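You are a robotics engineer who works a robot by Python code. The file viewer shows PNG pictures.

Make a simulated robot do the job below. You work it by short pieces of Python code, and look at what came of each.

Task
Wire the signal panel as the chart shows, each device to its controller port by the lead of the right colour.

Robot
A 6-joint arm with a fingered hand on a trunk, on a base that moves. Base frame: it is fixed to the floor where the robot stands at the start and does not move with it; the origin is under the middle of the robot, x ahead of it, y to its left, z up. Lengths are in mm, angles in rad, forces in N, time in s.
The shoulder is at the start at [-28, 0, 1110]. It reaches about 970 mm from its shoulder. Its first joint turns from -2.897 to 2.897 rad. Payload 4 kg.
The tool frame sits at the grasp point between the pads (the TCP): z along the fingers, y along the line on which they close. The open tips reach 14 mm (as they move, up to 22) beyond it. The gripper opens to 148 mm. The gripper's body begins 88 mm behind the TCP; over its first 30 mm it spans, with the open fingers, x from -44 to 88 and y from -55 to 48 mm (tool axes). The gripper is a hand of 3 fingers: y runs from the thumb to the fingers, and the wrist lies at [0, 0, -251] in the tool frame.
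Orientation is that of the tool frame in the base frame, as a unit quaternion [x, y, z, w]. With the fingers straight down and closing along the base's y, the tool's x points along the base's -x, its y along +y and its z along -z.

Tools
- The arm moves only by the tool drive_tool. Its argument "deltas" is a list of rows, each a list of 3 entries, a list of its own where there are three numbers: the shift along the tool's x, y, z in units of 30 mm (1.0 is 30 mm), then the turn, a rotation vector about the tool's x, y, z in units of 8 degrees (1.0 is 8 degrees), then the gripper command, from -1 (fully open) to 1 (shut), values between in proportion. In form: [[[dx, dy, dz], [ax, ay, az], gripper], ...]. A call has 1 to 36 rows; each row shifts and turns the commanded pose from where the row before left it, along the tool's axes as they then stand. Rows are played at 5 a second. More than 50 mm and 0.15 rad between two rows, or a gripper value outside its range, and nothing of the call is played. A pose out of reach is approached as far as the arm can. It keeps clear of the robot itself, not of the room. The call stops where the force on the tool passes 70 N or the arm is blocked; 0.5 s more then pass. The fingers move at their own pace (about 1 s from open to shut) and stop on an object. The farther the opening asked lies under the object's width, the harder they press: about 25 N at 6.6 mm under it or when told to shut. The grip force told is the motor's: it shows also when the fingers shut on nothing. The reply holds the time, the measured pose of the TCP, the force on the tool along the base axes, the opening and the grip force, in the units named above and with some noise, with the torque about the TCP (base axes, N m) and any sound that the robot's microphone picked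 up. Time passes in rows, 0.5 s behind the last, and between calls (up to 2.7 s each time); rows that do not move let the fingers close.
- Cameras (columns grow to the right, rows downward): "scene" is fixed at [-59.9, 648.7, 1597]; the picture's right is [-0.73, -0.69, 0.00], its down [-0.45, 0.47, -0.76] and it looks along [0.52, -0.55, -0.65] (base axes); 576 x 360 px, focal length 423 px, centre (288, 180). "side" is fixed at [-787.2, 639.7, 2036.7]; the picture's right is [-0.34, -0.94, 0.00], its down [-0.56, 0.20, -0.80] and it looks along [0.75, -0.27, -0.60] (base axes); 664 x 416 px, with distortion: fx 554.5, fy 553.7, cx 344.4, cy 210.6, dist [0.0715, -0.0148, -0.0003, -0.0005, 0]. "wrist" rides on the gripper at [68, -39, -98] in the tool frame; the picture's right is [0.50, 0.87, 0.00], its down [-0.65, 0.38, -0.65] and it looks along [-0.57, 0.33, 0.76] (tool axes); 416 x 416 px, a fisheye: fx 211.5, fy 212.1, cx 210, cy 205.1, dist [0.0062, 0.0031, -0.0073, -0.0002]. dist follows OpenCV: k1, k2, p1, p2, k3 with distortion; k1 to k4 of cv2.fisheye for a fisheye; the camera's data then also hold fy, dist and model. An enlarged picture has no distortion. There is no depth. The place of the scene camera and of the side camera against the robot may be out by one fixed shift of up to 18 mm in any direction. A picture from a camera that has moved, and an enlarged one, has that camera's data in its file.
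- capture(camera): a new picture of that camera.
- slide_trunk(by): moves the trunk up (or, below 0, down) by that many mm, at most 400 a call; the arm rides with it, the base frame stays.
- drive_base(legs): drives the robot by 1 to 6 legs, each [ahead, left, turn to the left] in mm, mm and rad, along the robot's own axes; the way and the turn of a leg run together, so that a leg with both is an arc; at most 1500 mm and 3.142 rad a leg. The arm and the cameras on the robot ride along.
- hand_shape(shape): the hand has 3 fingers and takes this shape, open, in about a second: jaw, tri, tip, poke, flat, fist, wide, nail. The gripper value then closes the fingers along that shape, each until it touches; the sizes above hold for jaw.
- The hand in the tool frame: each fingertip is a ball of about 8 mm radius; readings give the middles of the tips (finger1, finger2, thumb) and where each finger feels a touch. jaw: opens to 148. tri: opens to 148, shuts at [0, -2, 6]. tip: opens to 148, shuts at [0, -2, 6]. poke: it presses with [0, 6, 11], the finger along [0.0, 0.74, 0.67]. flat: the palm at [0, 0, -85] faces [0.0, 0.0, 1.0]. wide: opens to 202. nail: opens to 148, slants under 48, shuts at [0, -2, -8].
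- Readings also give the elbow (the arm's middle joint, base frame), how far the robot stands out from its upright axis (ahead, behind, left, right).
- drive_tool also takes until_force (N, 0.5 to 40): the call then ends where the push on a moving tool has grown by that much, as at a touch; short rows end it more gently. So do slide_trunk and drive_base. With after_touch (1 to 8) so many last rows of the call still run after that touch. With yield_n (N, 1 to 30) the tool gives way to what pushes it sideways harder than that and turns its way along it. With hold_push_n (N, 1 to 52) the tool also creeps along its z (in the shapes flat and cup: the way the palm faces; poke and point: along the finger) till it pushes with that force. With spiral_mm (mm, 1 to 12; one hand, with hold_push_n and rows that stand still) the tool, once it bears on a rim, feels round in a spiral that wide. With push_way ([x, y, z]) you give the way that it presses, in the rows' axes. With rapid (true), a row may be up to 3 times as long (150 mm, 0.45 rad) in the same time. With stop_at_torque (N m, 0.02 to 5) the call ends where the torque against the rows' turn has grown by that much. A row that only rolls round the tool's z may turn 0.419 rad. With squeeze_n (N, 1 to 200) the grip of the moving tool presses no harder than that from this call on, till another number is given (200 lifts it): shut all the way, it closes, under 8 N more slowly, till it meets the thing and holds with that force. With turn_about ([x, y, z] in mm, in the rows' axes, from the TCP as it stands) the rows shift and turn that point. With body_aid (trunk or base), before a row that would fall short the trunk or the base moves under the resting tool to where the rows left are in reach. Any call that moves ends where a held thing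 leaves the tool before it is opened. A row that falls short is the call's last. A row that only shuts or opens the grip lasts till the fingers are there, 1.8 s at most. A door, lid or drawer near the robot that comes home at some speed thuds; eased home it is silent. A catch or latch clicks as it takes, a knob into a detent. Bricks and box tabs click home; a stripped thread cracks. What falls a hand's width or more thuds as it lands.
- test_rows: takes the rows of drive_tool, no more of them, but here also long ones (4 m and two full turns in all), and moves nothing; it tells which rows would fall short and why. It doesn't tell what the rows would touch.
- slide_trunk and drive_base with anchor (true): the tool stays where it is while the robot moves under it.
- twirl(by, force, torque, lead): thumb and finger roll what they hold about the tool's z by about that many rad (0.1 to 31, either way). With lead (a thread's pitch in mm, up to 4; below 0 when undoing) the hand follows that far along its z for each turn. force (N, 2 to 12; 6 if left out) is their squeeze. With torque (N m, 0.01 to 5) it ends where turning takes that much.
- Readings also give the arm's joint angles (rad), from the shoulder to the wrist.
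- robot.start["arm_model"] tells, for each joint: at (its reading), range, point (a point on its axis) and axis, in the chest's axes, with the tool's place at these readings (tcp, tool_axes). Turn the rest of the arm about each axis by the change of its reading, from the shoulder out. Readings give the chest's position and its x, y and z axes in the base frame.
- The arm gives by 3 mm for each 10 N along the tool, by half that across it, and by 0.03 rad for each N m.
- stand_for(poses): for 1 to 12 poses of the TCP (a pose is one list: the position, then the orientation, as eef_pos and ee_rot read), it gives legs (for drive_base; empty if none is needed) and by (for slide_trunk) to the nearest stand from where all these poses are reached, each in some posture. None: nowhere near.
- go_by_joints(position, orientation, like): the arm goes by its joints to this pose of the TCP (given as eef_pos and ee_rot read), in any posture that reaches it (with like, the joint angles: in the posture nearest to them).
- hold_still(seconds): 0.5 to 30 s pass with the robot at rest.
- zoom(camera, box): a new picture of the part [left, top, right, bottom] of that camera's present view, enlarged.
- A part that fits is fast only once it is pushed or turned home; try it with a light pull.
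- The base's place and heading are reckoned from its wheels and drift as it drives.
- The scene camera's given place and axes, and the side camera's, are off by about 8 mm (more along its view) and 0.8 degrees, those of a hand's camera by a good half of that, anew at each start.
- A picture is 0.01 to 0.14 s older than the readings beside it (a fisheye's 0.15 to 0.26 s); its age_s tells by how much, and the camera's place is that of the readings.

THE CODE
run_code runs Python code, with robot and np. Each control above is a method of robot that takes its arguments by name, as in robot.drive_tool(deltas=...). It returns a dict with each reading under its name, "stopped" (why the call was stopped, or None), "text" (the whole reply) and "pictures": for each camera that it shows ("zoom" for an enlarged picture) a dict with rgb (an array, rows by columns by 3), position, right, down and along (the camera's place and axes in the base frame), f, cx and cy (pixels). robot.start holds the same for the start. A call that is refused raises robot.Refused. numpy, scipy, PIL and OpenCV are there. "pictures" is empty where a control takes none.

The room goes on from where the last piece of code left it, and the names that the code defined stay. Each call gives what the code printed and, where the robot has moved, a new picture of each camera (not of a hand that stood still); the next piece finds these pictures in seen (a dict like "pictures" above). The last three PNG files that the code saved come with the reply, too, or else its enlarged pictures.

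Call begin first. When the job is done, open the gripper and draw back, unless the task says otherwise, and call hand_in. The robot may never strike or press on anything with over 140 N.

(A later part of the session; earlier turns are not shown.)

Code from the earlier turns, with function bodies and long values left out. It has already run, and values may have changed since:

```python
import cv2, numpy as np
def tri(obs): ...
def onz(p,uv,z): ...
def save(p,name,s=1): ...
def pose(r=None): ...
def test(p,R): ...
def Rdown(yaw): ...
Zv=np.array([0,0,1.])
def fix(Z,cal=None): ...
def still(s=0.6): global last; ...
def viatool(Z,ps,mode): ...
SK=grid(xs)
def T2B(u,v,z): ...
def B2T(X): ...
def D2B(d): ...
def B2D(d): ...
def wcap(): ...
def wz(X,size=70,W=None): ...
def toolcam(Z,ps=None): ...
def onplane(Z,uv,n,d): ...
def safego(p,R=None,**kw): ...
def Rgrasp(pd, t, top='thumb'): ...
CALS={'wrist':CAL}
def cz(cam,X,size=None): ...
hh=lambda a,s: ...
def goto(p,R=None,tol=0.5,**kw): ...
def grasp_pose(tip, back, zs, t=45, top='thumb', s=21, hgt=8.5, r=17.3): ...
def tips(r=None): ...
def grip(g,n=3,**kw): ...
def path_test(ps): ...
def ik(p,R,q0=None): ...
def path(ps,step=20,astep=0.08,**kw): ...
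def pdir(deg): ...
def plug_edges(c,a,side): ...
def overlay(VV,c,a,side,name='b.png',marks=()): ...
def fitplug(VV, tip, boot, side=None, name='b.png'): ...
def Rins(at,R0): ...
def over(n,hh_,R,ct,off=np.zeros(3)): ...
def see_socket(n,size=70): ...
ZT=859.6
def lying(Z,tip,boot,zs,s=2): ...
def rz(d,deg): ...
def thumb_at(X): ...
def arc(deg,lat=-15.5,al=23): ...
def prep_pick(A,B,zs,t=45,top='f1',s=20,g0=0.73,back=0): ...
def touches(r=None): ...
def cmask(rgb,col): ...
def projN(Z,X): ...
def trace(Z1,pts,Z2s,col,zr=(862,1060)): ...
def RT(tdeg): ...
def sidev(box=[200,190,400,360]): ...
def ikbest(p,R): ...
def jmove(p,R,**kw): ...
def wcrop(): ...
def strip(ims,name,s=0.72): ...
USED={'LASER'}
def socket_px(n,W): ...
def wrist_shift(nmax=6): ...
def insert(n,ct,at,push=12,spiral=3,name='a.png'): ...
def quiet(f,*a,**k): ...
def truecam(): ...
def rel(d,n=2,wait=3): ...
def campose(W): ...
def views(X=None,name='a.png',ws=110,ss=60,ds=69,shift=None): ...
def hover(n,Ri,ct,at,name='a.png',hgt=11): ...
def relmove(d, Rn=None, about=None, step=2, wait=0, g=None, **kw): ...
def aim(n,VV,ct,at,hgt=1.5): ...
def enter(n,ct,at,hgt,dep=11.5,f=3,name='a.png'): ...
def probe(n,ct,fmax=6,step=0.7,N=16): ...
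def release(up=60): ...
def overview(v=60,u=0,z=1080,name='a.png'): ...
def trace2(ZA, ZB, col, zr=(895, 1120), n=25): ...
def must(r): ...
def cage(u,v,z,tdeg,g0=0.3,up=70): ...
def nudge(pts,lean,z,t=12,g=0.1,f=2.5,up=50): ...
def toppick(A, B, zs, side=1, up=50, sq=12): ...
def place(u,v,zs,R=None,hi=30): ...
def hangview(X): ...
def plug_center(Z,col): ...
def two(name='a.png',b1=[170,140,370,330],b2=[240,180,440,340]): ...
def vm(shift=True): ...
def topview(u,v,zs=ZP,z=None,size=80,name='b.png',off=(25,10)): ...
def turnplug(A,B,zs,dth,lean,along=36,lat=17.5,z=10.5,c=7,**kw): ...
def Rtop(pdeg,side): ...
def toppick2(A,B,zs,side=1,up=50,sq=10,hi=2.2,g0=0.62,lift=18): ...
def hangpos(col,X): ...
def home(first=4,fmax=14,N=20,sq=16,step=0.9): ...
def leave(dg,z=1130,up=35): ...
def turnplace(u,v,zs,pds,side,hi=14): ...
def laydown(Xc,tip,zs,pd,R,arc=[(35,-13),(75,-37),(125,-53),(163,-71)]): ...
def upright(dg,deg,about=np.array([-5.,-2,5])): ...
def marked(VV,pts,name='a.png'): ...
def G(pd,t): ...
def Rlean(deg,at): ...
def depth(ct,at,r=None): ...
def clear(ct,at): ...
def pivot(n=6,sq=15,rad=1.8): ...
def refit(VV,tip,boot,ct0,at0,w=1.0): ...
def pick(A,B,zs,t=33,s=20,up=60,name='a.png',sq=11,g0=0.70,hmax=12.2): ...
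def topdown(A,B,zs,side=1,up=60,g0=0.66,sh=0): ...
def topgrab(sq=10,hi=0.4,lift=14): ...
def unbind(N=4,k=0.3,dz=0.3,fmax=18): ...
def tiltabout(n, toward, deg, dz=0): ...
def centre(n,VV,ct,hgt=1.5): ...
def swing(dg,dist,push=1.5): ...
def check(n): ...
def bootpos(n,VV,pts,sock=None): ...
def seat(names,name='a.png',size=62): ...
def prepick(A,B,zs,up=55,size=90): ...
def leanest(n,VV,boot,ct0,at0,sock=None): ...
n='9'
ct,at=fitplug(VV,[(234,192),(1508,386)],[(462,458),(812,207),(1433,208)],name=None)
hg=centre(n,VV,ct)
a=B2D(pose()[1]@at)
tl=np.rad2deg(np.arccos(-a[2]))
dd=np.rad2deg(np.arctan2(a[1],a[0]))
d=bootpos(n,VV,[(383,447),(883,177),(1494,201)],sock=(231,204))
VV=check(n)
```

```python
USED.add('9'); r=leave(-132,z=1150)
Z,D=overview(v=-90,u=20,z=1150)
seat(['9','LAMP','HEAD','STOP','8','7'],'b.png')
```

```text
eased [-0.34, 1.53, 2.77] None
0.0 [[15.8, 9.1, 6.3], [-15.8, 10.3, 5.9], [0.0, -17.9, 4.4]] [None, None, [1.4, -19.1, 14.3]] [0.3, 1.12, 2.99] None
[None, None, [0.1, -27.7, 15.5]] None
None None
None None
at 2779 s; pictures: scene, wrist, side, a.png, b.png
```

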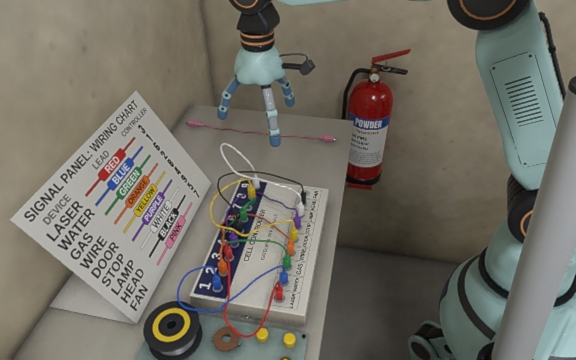

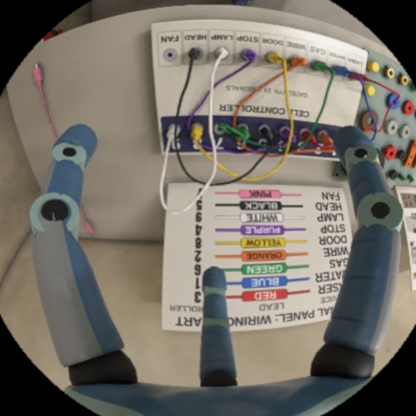

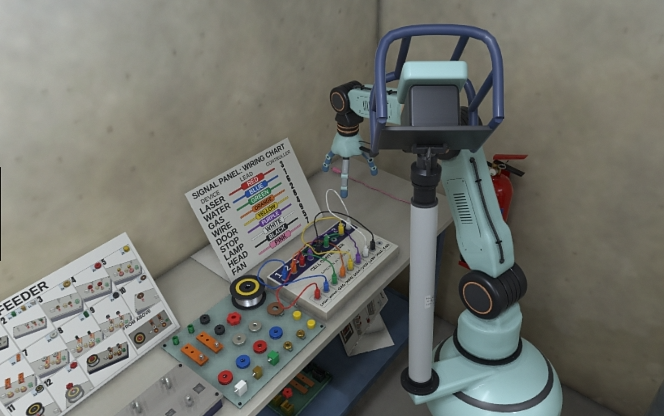

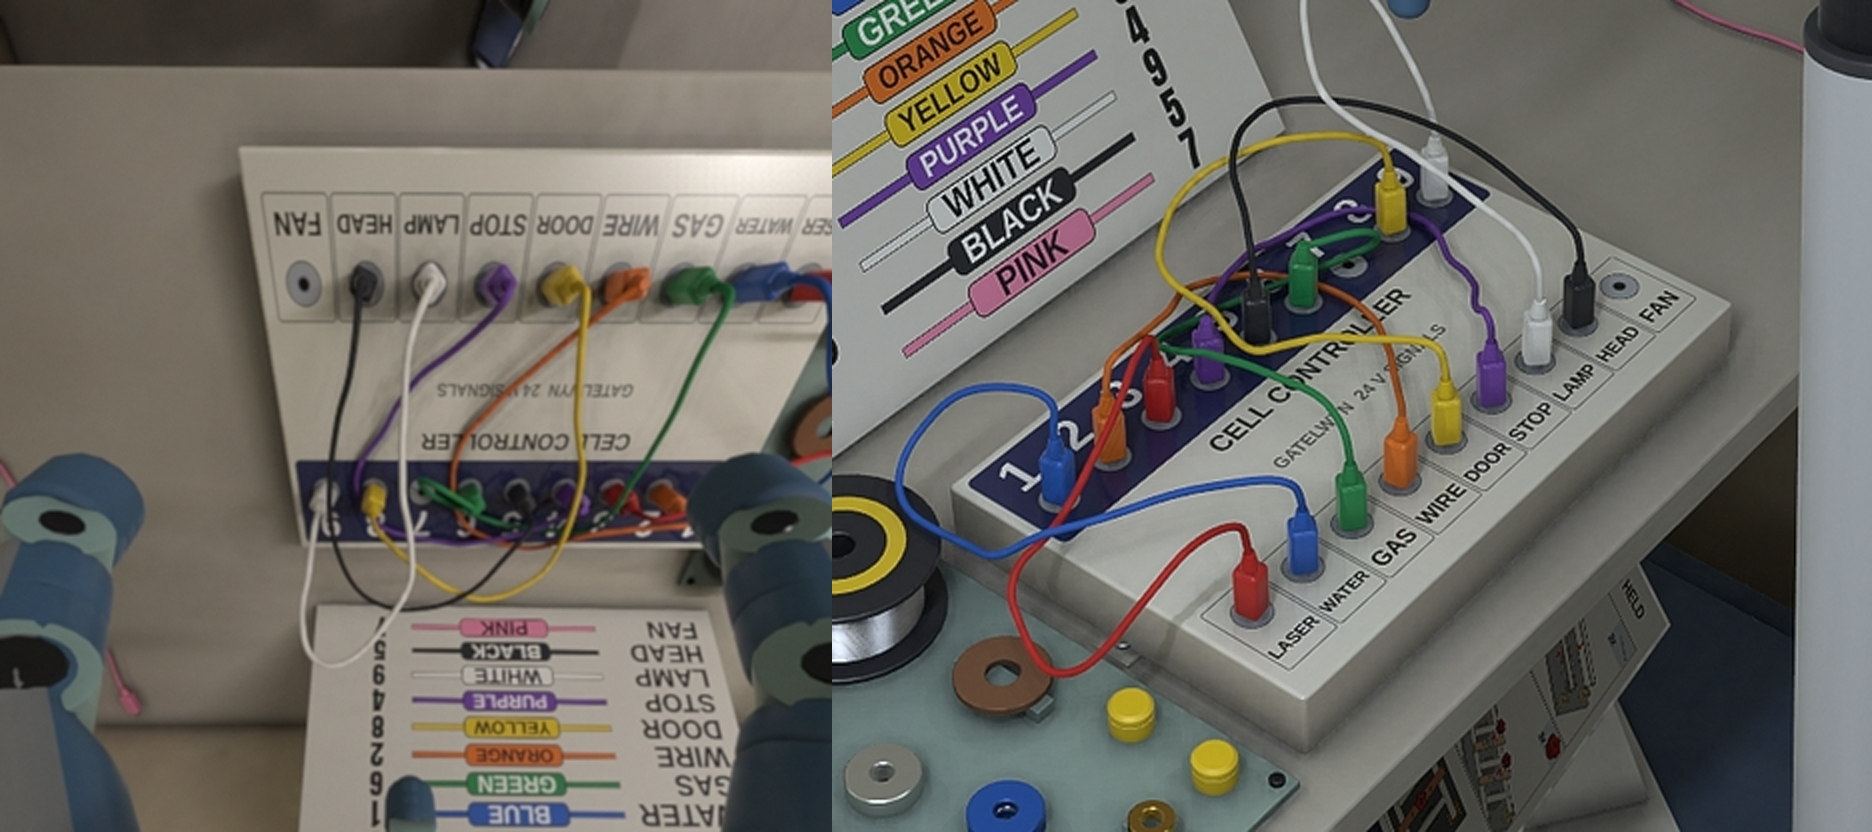

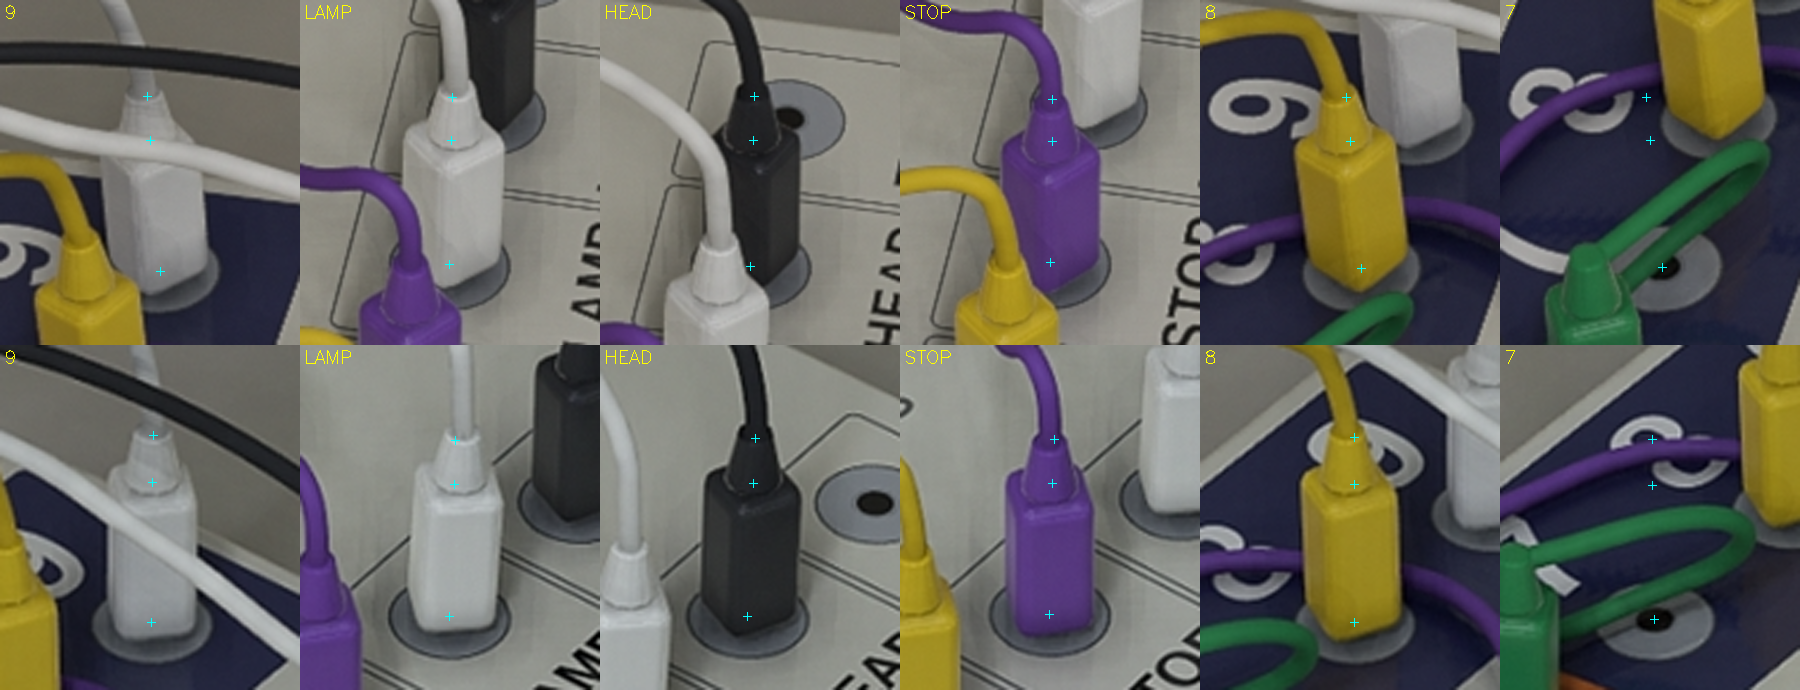

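```python
must(jmove(T2B(-30,-250,1150),Rdown(92.5),astep=0.12))
Z=topview(-86,-436,ZT,size=80,off=(25,15))
```

```text
at 2786 s; pictures: scene, wrist, side, b.png
```

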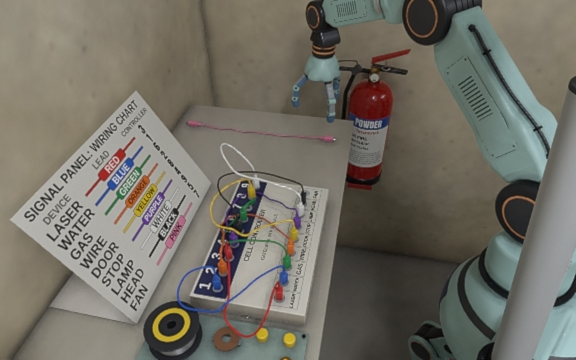

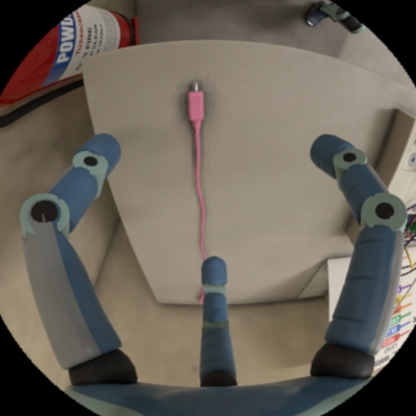

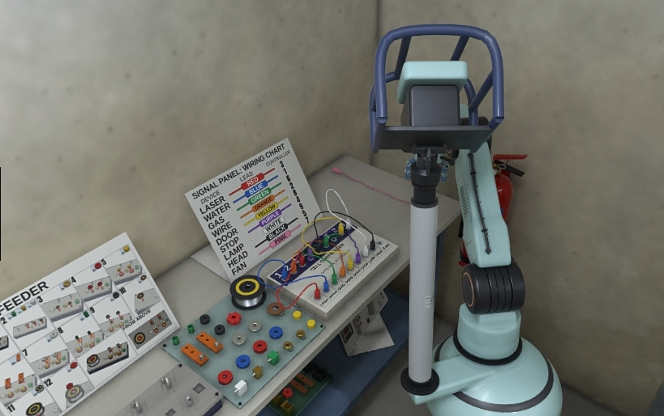

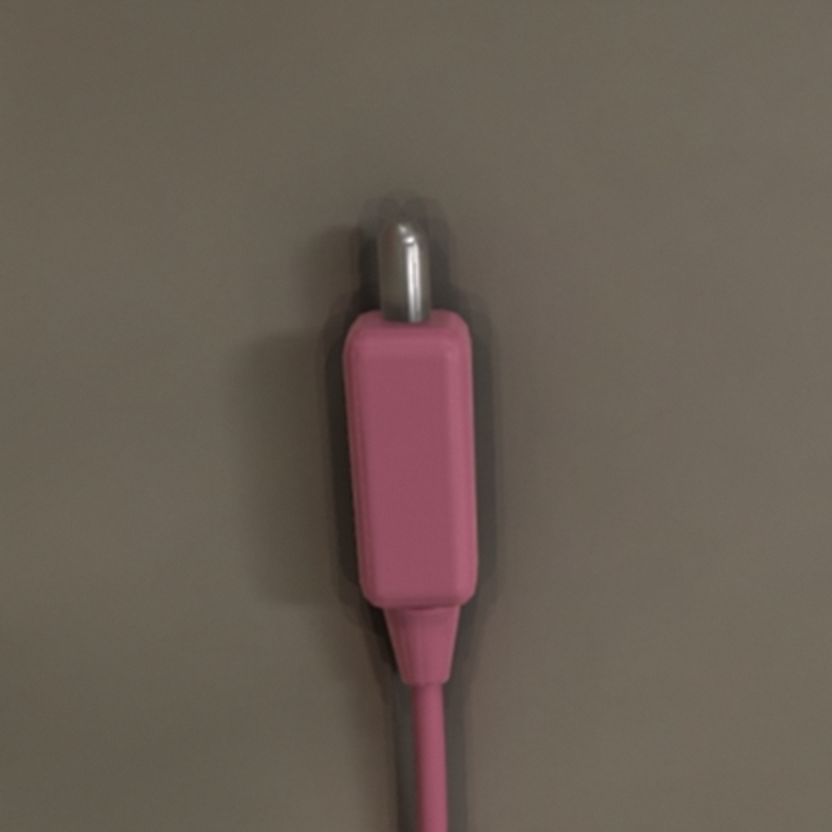

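```python
A,B=lying(Z,(403,221),(427,683),ZT)
TOP='f1'
p,R=grasp_pose(A,B,ZT,t=33,top=TOP,s=20.5,hgt=9,r=18.5)
for dz in (-3,20,60): print(*ikbest(p+Zv*dz,R))
print(test(p+Zv*50,R)[:200]); print(test(p-Zv*3,R)[:200])
```

```text
tip [-111.03 -438.27  866.4 ] boot [ -61.22 -437.59  866.4 ] len 49.8 dir -179.2
[ 0.13  1.21  0.    0.52 -0.35  1.71 -2.78] 0.0
[ 0.13  1.18  0.    0.53 -0.35  1.74 -2.79] 0.0
[ 0.13  1.13  0.    0.51 -0.36  1.8  -2.82] 0.0
every row is in reach
fingertips at the last pose, as now bent (base frame): [[516.0, -202.0, 961.0], [555.0, -108.0, 906.0], [619.0, -204.0, 906.0]]
every row is in reach
fingertips at the last pose, as now bent (base frame): [[516.0, -203.0, 908.0], [556.0, -108.0, 853.0], [619.0, -204.0, 853.0]]
at 2786 s; pictures: scene, wrist, side
```

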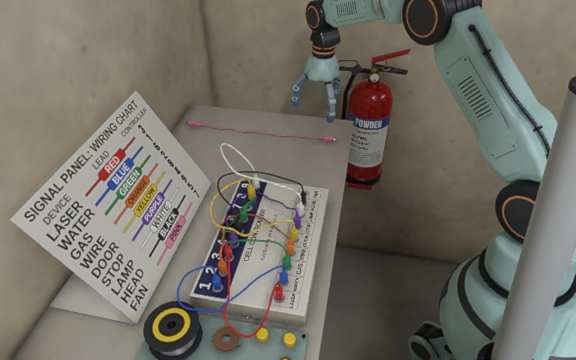

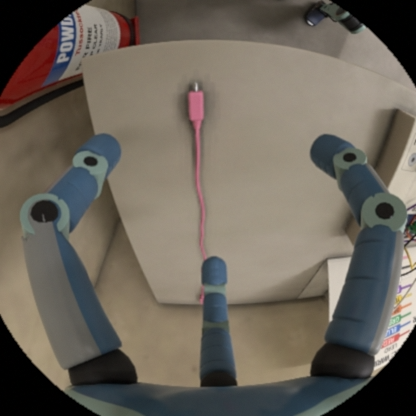

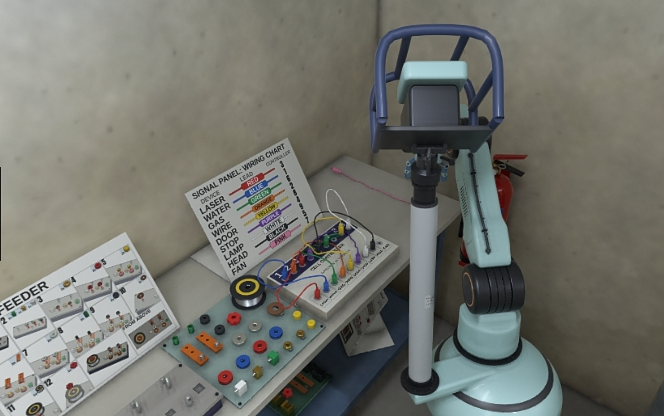

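```python
import inspect
print(TOP, A, B, B2T(A) if 'B2T' in globals() else None, B2T(B))
print(USED)
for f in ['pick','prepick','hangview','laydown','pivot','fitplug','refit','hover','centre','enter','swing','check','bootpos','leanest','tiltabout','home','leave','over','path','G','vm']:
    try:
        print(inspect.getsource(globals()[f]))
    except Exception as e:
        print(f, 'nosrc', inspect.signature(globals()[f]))
```

```text
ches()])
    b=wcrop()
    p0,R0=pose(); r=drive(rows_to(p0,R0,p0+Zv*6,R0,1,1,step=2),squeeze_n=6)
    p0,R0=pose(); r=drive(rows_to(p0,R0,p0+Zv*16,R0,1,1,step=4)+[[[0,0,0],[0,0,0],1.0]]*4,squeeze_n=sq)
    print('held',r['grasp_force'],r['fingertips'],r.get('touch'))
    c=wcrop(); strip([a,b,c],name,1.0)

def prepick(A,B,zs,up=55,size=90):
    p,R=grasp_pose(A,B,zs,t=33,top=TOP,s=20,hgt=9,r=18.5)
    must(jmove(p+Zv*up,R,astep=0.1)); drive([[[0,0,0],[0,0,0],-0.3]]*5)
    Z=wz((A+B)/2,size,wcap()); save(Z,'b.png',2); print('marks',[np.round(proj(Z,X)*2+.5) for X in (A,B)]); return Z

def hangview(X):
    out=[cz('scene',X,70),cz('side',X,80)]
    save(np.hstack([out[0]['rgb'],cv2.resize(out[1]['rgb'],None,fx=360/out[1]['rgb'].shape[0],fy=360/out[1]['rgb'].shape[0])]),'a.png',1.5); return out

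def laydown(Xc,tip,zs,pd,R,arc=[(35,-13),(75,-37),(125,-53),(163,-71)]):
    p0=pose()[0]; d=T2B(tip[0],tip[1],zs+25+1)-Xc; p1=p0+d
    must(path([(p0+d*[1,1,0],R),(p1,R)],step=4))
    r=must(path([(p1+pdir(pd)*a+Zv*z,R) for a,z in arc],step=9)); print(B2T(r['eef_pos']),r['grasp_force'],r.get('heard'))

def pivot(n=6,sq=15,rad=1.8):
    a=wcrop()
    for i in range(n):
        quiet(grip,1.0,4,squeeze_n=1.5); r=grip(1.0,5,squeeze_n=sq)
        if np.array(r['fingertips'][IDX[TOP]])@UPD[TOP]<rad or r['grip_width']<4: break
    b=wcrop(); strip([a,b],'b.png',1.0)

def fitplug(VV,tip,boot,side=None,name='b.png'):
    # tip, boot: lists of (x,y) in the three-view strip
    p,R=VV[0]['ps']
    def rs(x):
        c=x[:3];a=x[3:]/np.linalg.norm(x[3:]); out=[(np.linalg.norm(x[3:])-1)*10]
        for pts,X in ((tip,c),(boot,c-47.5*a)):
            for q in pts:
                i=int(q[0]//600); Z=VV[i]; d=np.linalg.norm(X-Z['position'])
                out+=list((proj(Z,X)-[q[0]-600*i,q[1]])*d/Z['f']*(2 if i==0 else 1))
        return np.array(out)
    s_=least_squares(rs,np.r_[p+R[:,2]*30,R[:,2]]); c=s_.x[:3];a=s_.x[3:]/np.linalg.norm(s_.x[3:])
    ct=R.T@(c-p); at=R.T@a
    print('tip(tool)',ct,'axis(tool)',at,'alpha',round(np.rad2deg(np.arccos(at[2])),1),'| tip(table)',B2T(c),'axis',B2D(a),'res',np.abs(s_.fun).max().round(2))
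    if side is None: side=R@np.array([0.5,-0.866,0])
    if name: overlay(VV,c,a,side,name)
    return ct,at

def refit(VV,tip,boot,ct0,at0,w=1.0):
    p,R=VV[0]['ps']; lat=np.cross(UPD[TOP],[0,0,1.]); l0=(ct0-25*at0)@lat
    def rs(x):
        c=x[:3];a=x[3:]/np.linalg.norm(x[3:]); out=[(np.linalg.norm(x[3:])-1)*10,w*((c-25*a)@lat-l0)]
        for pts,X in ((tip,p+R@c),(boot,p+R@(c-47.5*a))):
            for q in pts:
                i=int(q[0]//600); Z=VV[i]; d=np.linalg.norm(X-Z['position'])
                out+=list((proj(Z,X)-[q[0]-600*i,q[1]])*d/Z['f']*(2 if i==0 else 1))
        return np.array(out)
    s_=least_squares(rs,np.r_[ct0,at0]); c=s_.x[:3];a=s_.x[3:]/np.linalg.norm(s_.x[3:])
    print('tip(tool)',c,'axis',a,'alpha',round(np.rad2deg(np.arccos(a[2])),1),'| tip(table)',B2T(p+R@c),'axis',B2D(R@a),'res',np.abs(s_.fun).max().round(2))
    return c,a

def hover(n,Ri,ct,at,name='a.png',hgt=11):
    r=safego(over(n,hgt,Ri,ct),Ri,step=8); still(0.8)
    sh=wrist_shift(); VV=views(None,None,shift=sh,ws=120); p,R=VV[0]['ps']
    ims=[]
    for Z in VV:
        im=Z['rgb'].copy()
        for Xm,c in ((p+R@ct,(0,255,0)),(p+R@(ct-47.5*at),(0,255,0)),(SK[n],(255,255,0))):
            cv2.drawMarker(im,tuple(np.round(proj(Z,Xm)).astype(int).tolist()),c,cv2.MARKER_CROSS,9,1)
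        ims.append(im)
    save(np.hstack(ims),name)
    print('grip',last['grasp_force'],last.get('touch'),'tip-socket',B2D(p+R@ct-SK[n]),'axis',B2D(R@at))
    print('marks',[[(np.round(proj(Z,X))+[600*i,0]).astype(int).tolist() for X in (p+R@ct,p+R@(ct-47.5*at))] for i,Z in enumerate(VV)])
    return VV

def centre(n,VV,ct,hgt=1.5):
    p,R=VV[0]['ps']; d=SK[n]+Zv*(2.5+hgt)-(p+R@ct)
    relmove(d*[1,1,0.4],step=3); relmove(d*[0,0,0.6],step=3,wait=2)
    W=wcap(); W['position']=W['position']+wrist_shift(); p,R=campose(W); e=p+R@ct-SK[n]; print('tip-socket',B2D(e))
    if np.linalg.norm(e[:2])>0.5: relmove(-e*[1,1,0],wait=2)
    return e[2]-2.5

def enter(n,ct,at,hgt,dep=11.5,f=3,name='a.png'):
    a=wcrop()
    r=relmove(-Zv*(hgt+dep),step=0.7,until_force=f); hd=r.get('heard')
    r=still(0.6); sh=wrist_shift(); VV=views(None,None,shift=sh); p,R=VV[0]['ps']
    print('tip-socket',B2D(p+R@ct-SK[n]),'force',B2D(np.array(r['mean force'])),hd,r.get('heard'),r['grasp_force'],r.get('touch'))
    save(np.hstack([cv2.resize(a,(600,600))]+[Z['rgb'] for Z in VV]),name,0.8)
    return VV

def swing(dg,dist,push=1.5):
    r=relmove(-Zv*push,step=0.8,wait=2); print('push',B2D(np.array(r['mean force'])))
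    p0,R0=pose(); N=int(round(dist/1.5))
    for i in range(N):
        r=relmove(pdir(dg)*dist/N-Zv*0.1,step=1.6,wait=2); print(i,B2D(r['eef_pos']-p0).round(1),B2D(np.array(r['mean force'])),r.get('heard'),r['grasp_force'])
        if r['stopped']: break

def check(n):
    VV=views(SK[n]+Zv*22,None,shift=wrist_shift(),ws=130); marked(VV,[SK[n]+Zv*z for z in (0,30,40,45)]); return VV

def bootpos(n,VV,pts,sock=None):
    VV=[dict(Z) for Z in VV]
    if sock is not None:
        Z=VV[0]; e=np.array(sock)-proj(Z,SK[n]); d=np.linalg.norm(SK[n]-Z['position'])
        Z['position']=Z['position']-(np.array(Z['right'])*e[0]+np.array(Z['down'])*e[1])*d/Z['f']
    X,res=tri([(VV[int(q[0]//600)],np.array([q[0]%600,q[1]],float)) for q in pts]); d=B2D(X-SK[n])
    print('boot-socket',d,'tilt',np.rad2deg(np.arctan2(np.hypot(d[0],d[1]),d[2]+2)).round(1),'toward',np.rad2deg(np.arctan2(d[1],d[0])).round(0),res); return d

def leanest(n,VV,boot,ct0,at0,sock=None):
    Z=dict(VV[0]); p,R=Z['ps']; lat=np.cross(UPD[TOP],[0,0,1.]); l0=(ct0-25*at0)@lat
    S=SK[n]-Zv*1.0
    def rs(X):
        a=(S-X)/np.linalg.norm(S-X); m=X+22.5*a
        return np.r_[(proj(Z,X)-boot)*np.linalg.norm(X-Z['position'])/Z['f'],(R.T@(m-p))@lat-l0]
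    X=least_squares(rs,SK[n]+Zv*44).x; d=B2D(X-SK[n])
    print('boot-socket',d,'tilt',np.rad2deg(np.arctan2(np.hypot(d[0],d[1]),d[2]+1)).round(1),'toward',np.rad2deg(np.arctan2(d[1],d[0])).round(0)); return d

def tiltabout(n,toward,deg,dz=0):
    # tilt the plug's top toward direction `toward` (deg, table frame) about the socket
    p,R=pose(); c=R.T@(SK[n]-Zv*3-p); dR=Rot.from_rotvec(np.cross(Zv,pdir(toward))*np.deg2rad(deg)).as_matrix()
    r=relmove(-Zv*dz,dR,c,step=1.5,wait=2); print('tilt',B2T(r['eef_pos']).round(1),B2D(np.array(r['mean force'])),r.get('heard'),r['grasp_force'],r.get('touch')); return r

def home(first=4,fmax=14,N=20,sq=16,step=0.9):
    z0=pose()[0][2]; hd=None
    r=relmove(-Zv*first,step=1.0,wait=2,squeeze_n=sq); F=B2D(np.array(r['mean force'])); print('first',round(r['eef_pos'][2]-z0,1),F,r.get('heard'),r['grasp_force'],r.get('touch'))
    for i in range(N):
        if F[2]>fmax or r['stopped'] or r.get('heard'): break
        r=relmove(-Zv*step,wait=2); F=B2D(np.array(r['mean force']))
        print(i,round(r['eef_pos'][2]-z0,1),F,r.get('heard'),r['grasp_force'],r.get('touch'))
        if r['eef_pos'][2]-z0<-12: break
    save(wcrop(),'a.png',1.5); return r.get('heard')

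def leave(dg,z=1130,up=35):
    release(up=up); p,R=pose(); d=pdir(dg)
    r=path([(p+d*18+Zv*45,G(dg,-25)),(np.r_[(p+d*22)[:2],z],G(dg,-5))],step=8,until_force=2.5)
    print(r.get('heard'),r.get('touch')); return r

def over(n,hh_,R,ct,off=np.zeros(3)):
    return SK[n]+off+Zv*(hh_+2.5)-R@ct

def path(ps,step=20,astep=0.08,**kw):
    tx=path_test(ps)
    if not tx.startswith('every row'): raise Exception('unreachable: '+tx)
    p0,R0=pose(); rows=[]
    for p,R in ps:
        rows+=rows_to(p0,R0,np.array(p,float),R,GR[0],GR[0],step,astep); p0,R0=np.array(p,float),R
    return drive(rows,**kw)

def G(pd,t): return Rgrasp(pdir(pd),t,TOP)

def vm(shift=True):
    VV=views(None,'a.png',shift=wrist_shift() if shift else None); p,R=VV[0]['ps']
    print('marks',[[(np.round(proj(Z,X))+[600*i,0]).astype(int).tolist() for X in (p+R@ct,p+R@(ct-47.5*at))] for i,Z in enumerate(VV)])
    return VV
at 2786 s; pictures: none, as the robot has not moved
```

```python
print(TOP, B2T(A), B2T(B), USED)
Z=prepick(A,B,ZT,up=60)
```

```text
f1 [-111.03 -438.27  866.4 ] [ -61.22 -437.59  866.4 ] {'WATER', 'DOOR', '9', '3', '6', '5', '4', 'LAMP', 'HEAD', 'LASER', '2', 'STOP', 'GAS', '1', '7', '8', 'WIRE'}
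marks [array([634., 271.]), array([252., 599.])]
at 2791 s; pictures: scene, wrist, side, b.png
```

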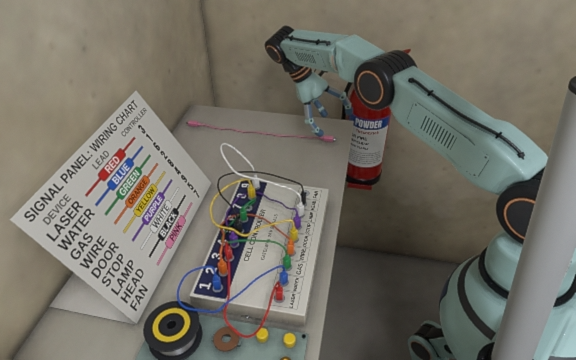

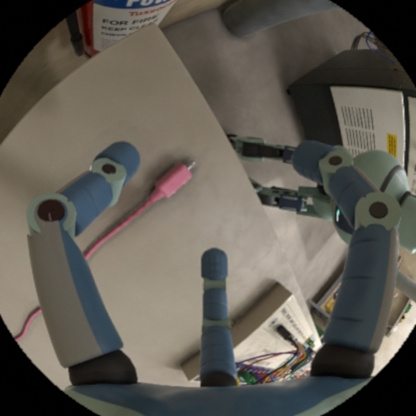

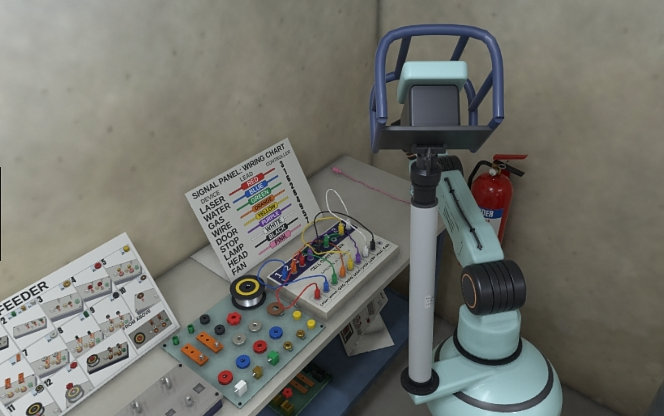

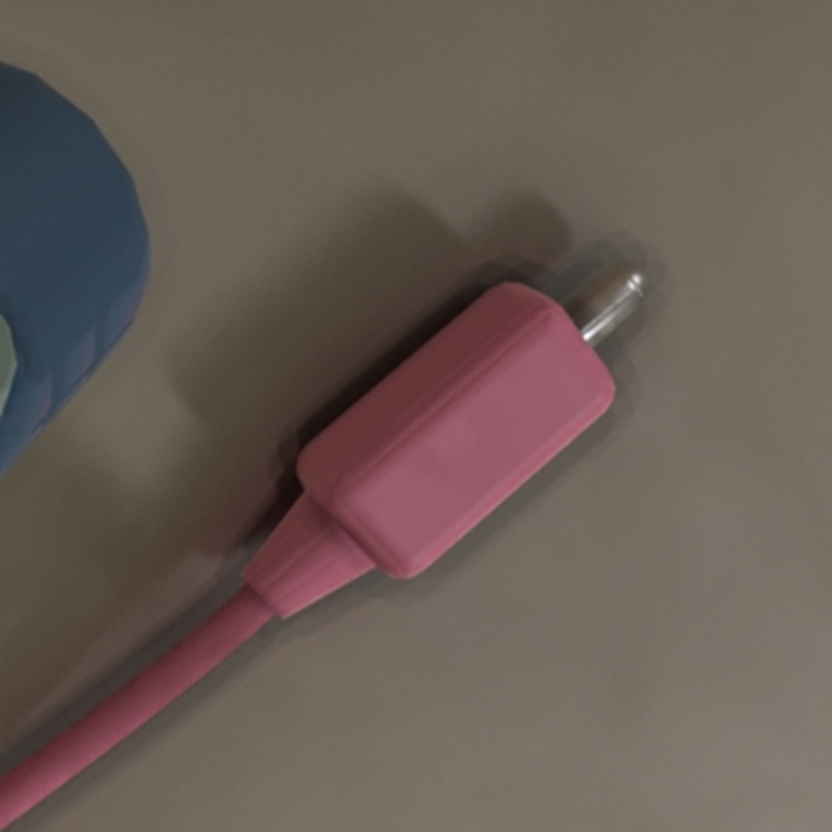

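```python
A,B=lying(Z,(642,274),(260,598),ZT)
pick(A,B,ZT,t=33,s=20.5,sq=11,up=55)
r=grip(1.0,5,squeeze_n=11); print(r['grasp_force'],r.get('touch'))
```

```text
tip [-111.5  -437.46  866.4 ] boot [ -61.87 -437.16  866.4 ] len 49.6 dir -179.7
ik [ 0.13  1.21  0.    0.52 -0.35  1.71 -2.78] 0.0
STOPPED: stopped in row 11: the force on the tool changed by as much as was asked; the commanded pose now lies on the row's line, as far along as the tool got
down [26.1  10.39 10.88] [None, None, array([ -81.4, -454. ,  859.5])] [-0.1, 0.3, 2.1]
pinch 2.8 [np.float64(14.2), np.float64(11.2), np.float64(11.6)]
held 7.8 [[8.4, 4.5, 6.4], [-12.7, 7.8, 5.3], [-0.5, -14.0, 5.6]] [[5.5, 5.8, 14.2], [-10.0, 2.7, 4.9], [-3.2, -8.9, 4.4]]
1.0 w 12.4 F 8.0 tips [[8.4, 4.5, 6.4], [-12.7, 7.8, 5.3], [-0.5, -14.0, 5.6]] touch [[6.0, 5.5, 14.2], [-10.1, 2.6, 5.5], [-3.0, -9.1, 5.2]] wf [0.31, 0.04, 0.05]
8.0 [[6.0, 5.5, 14.2], [-10.1, 2.6, 5.5], [-3.0, -9.1, 5.2]]
at 2805 s; pictures: scene, wrist, side, a.png
```

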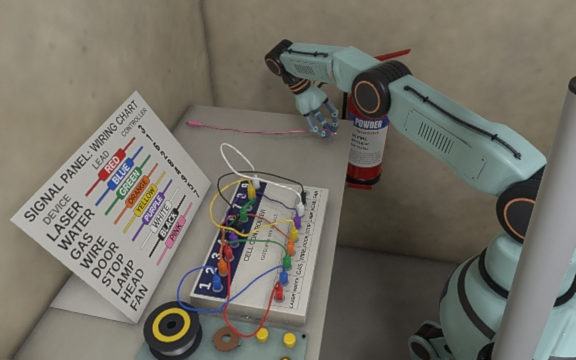

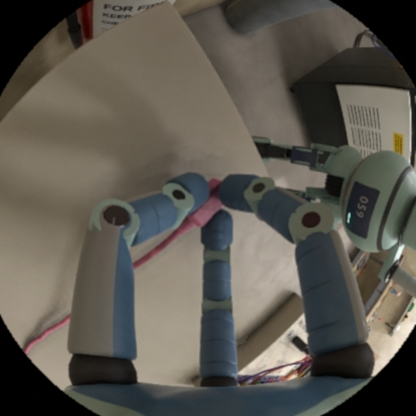

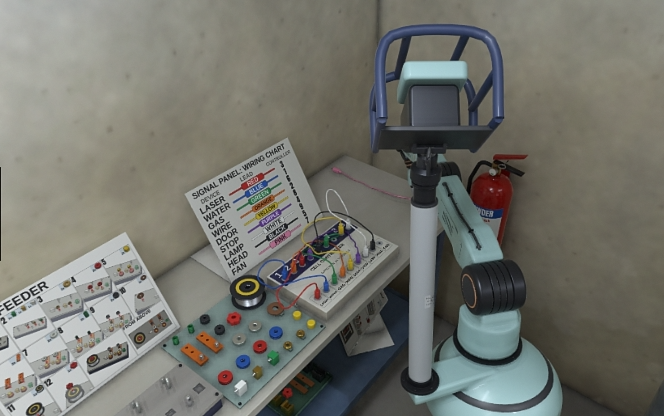

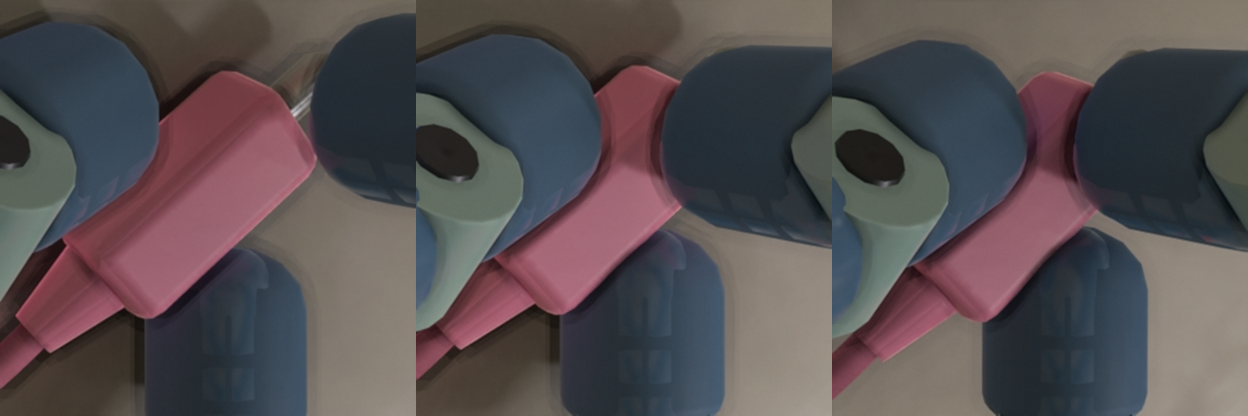

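```python
print(B2T(pose()[0]))
print('far plug',B2T(onz(fix(seen['scene'],CALS['scene']) if 'CALS' in globals() and 'scene' in CALS else seen['scene'],np.array([190,123.]),ZT+7)))
LP=[(T2B(-65,-430,950),G(175,15)),(T2B(-35,-390,1080),G(162,0)),(T2B(0,-335,1190),G(150,-13)),(T2B(42,-305,1222),G(142,-19)),(T2B(45,-305,1250),G(133,-22)),(T2B(20,-305,1275),G(120,-20))]
print(path_test(LP))
```

```text
[ -85.02 -439.18  903.2 ]
far plug [ 357.04 -442.37  866.6 ]
every row is in reach
fingertips at the last pose, as now bent (base frame): [[577.0, 5.0, 1264.0], [598.0, 10.0, 1271.0], [586.0, -13.0, 1271.0]]
at 2805 s; pictures: scene, wrist, side
```

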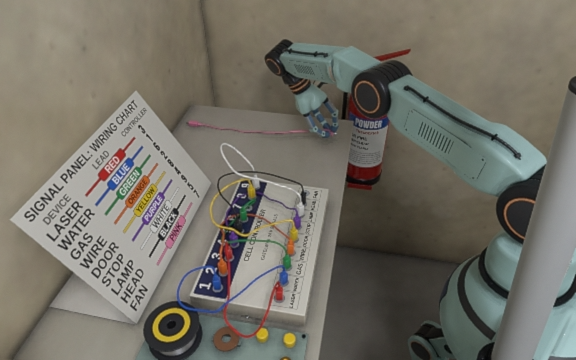

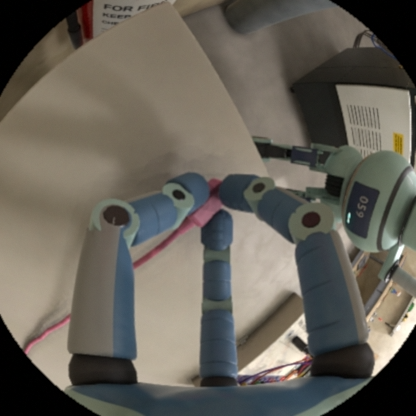

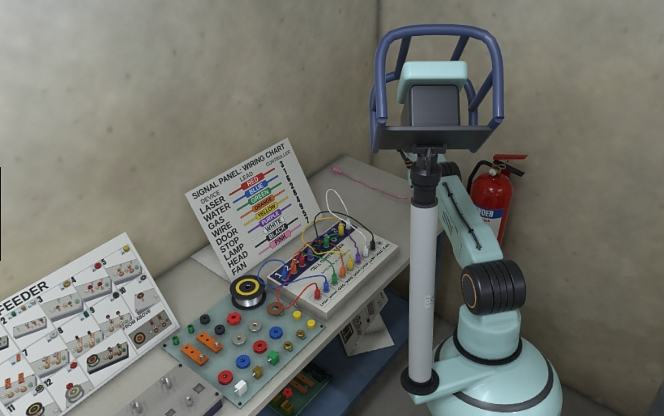

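```python
r=must(path(LP[:3],step=10)); print(B2T(r['eef_pos']),r['grasp_force'],r.get('touch'),r.get('heard'))
save(wcrop(),'b.png',1.0)
```

```text
[   0.72 -332.92 1188.5 ] 7.7 [[7.1, 4.1, 13.8], [-9.0, 2.8, 4.8], [-3.0, -8.7, 5.2]] None
at 2812 s; pictures: scene, wrist, side, b.png
```

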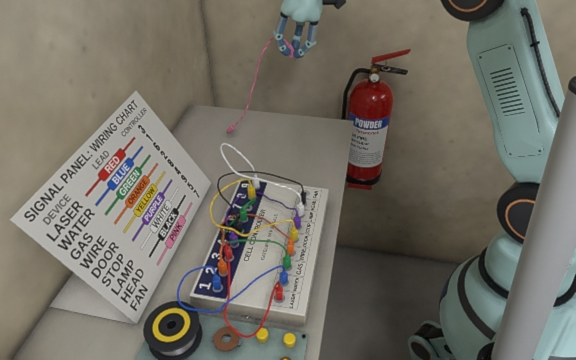

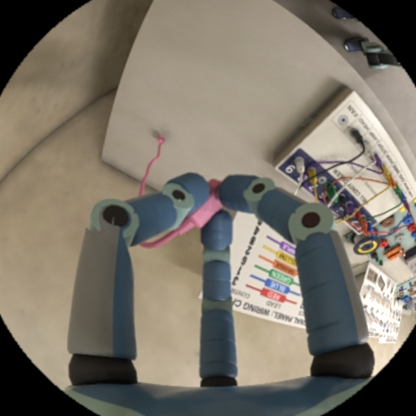

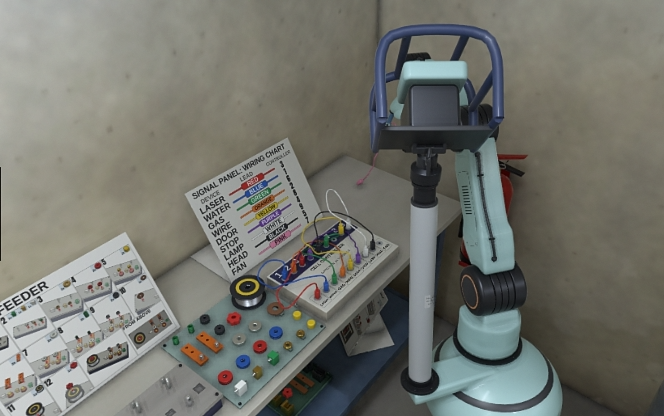

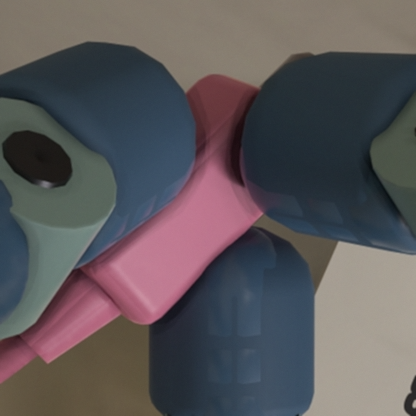

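```python
r=must(path(LP[3:],step=4,astep=0.03)); print(B2T(r['eef_pos']),r['grasp_force'],r.get('touch'),r.get('heard'))
r=still(15); print(r['grasp_force'],r.get('touch'),r.get('heard'))
o=hangview(T2B(70,-365,895))
```

```text
[  20.47 -303.64 1274.7 ] 7.5 [[5.9, 4.2, 13.8], [-10.4, 3.4, 4.9], [-3.6, -10.0, 5.2]] None
7.7 [[6.0, 3.3, 14.5], [-10.0, 3.7, 4.7], [-3.0, -8.7, 5.1]] None
at 2834 s; pictures: scene, wrist, side, a.png
```

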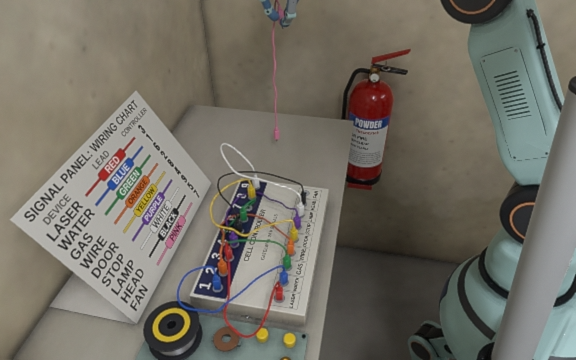

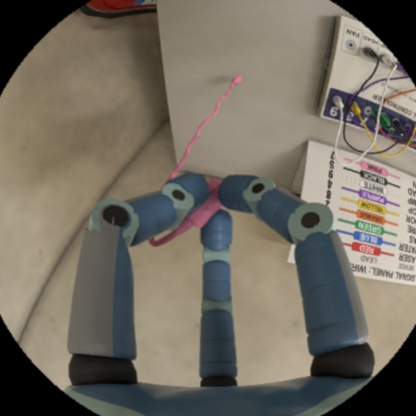

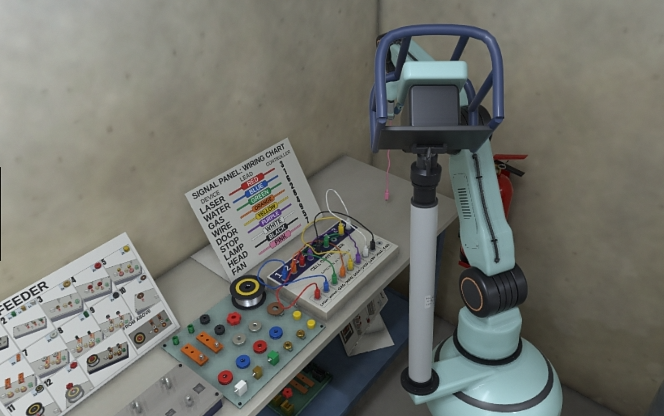

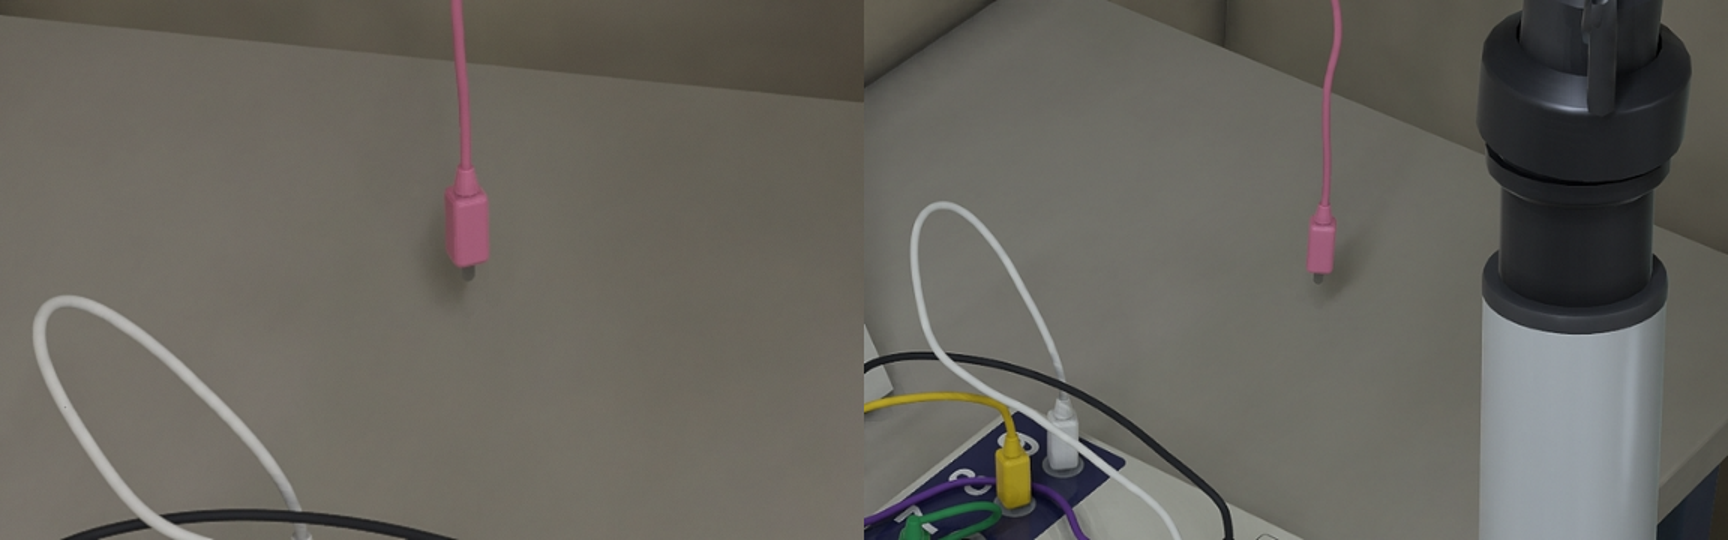

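```python
k=o[1]['rgb'].shape[0]/360
Xc,res=tri([(o[0],np.array([467,227.])/1.5),(o[1],(np.array([1322,246.])-[864,0])/1.5*k)]); print(B2T(Xc),res)
print(B2T(pose()[0]))
for n in ('7','FAN','9','8','LAMP','HEAD'): print(n,B2T(SK[n]))
```

```text
[  57.22 -368.2   912.43] [0.05, 0.05]
[  20.64 -303.75 1274.7 ]
7 [ 62.86 -76.39 899.38]
FAN [ -62.86 -152.89  899.38]
9 [  62.86 -152.84  899.38]
8 [  62.86 -114.62  899.38]
LAMP [-62.86 -76.45 899.38]
HEAD [ -62.86 -114.67  899.38]
at 2834 s; pictures: none, as the robot has not moved
```

```python
R=G(120,-20)
laydown(Xc,(5,-392),ZT,85,R)
r=still(1); print(r['grasp_force'],r.get('touch'),r.get('heard'))
```

```text
[ -17.92 -163.6  1177.2 ] 8.3 None
8.0 [[5.8, 2.6, 14.1], [-9.8, 2.7, 4.5], [-2.3, -8.8, 5.6]] None
at 2846 s; pictures: scene, wrist, side
```

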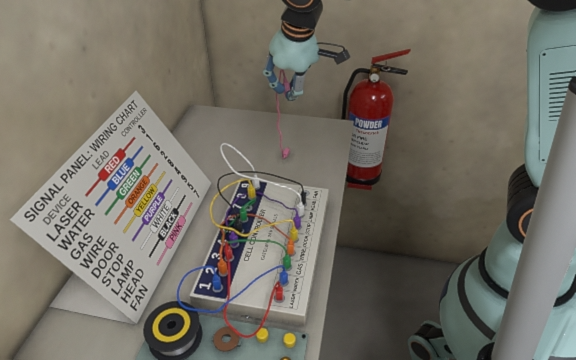

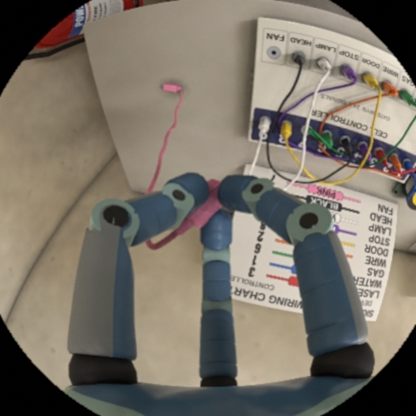

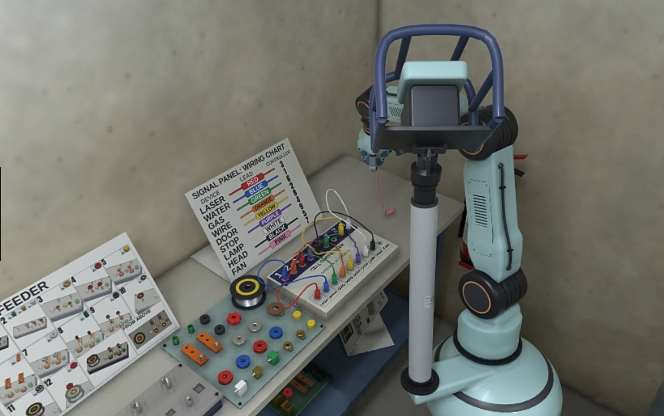

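```python
USED.discard('7')
PP=[(T2B(0,-105,1135),G(120,-13)),(T2B(10,-60,1080),G(120,-5)),(T2B(12,-48,1040),G(120,0))]
r=must(path(PP,step=7,until_force=2.5)); print(B2T(r['eef_pos']),r['grasp_force'],r.get('touch'),r.get('heard'))
still(0.6)
Z=cz('scene',T2B(20,-100,960),190); D=cz('side',T2B(20,-100,960),190)
save(np.hstack([Z['rgb'],cv2.resize(D['rgb'],None,fx=360/D['rgb'].shape[0],fy=360/D['rgb'].shape[0])]),'a.png',1.5)
```

```text
[  12.51  -47.9  1038.2 ] 7.2 [[5.9, 4.3, 13.9], [-9.5, 2.5, 4.3], [-3.1, -8.8, 5.1]] None
at 2854 s; pictures: scene, wrist, side, a.png
```

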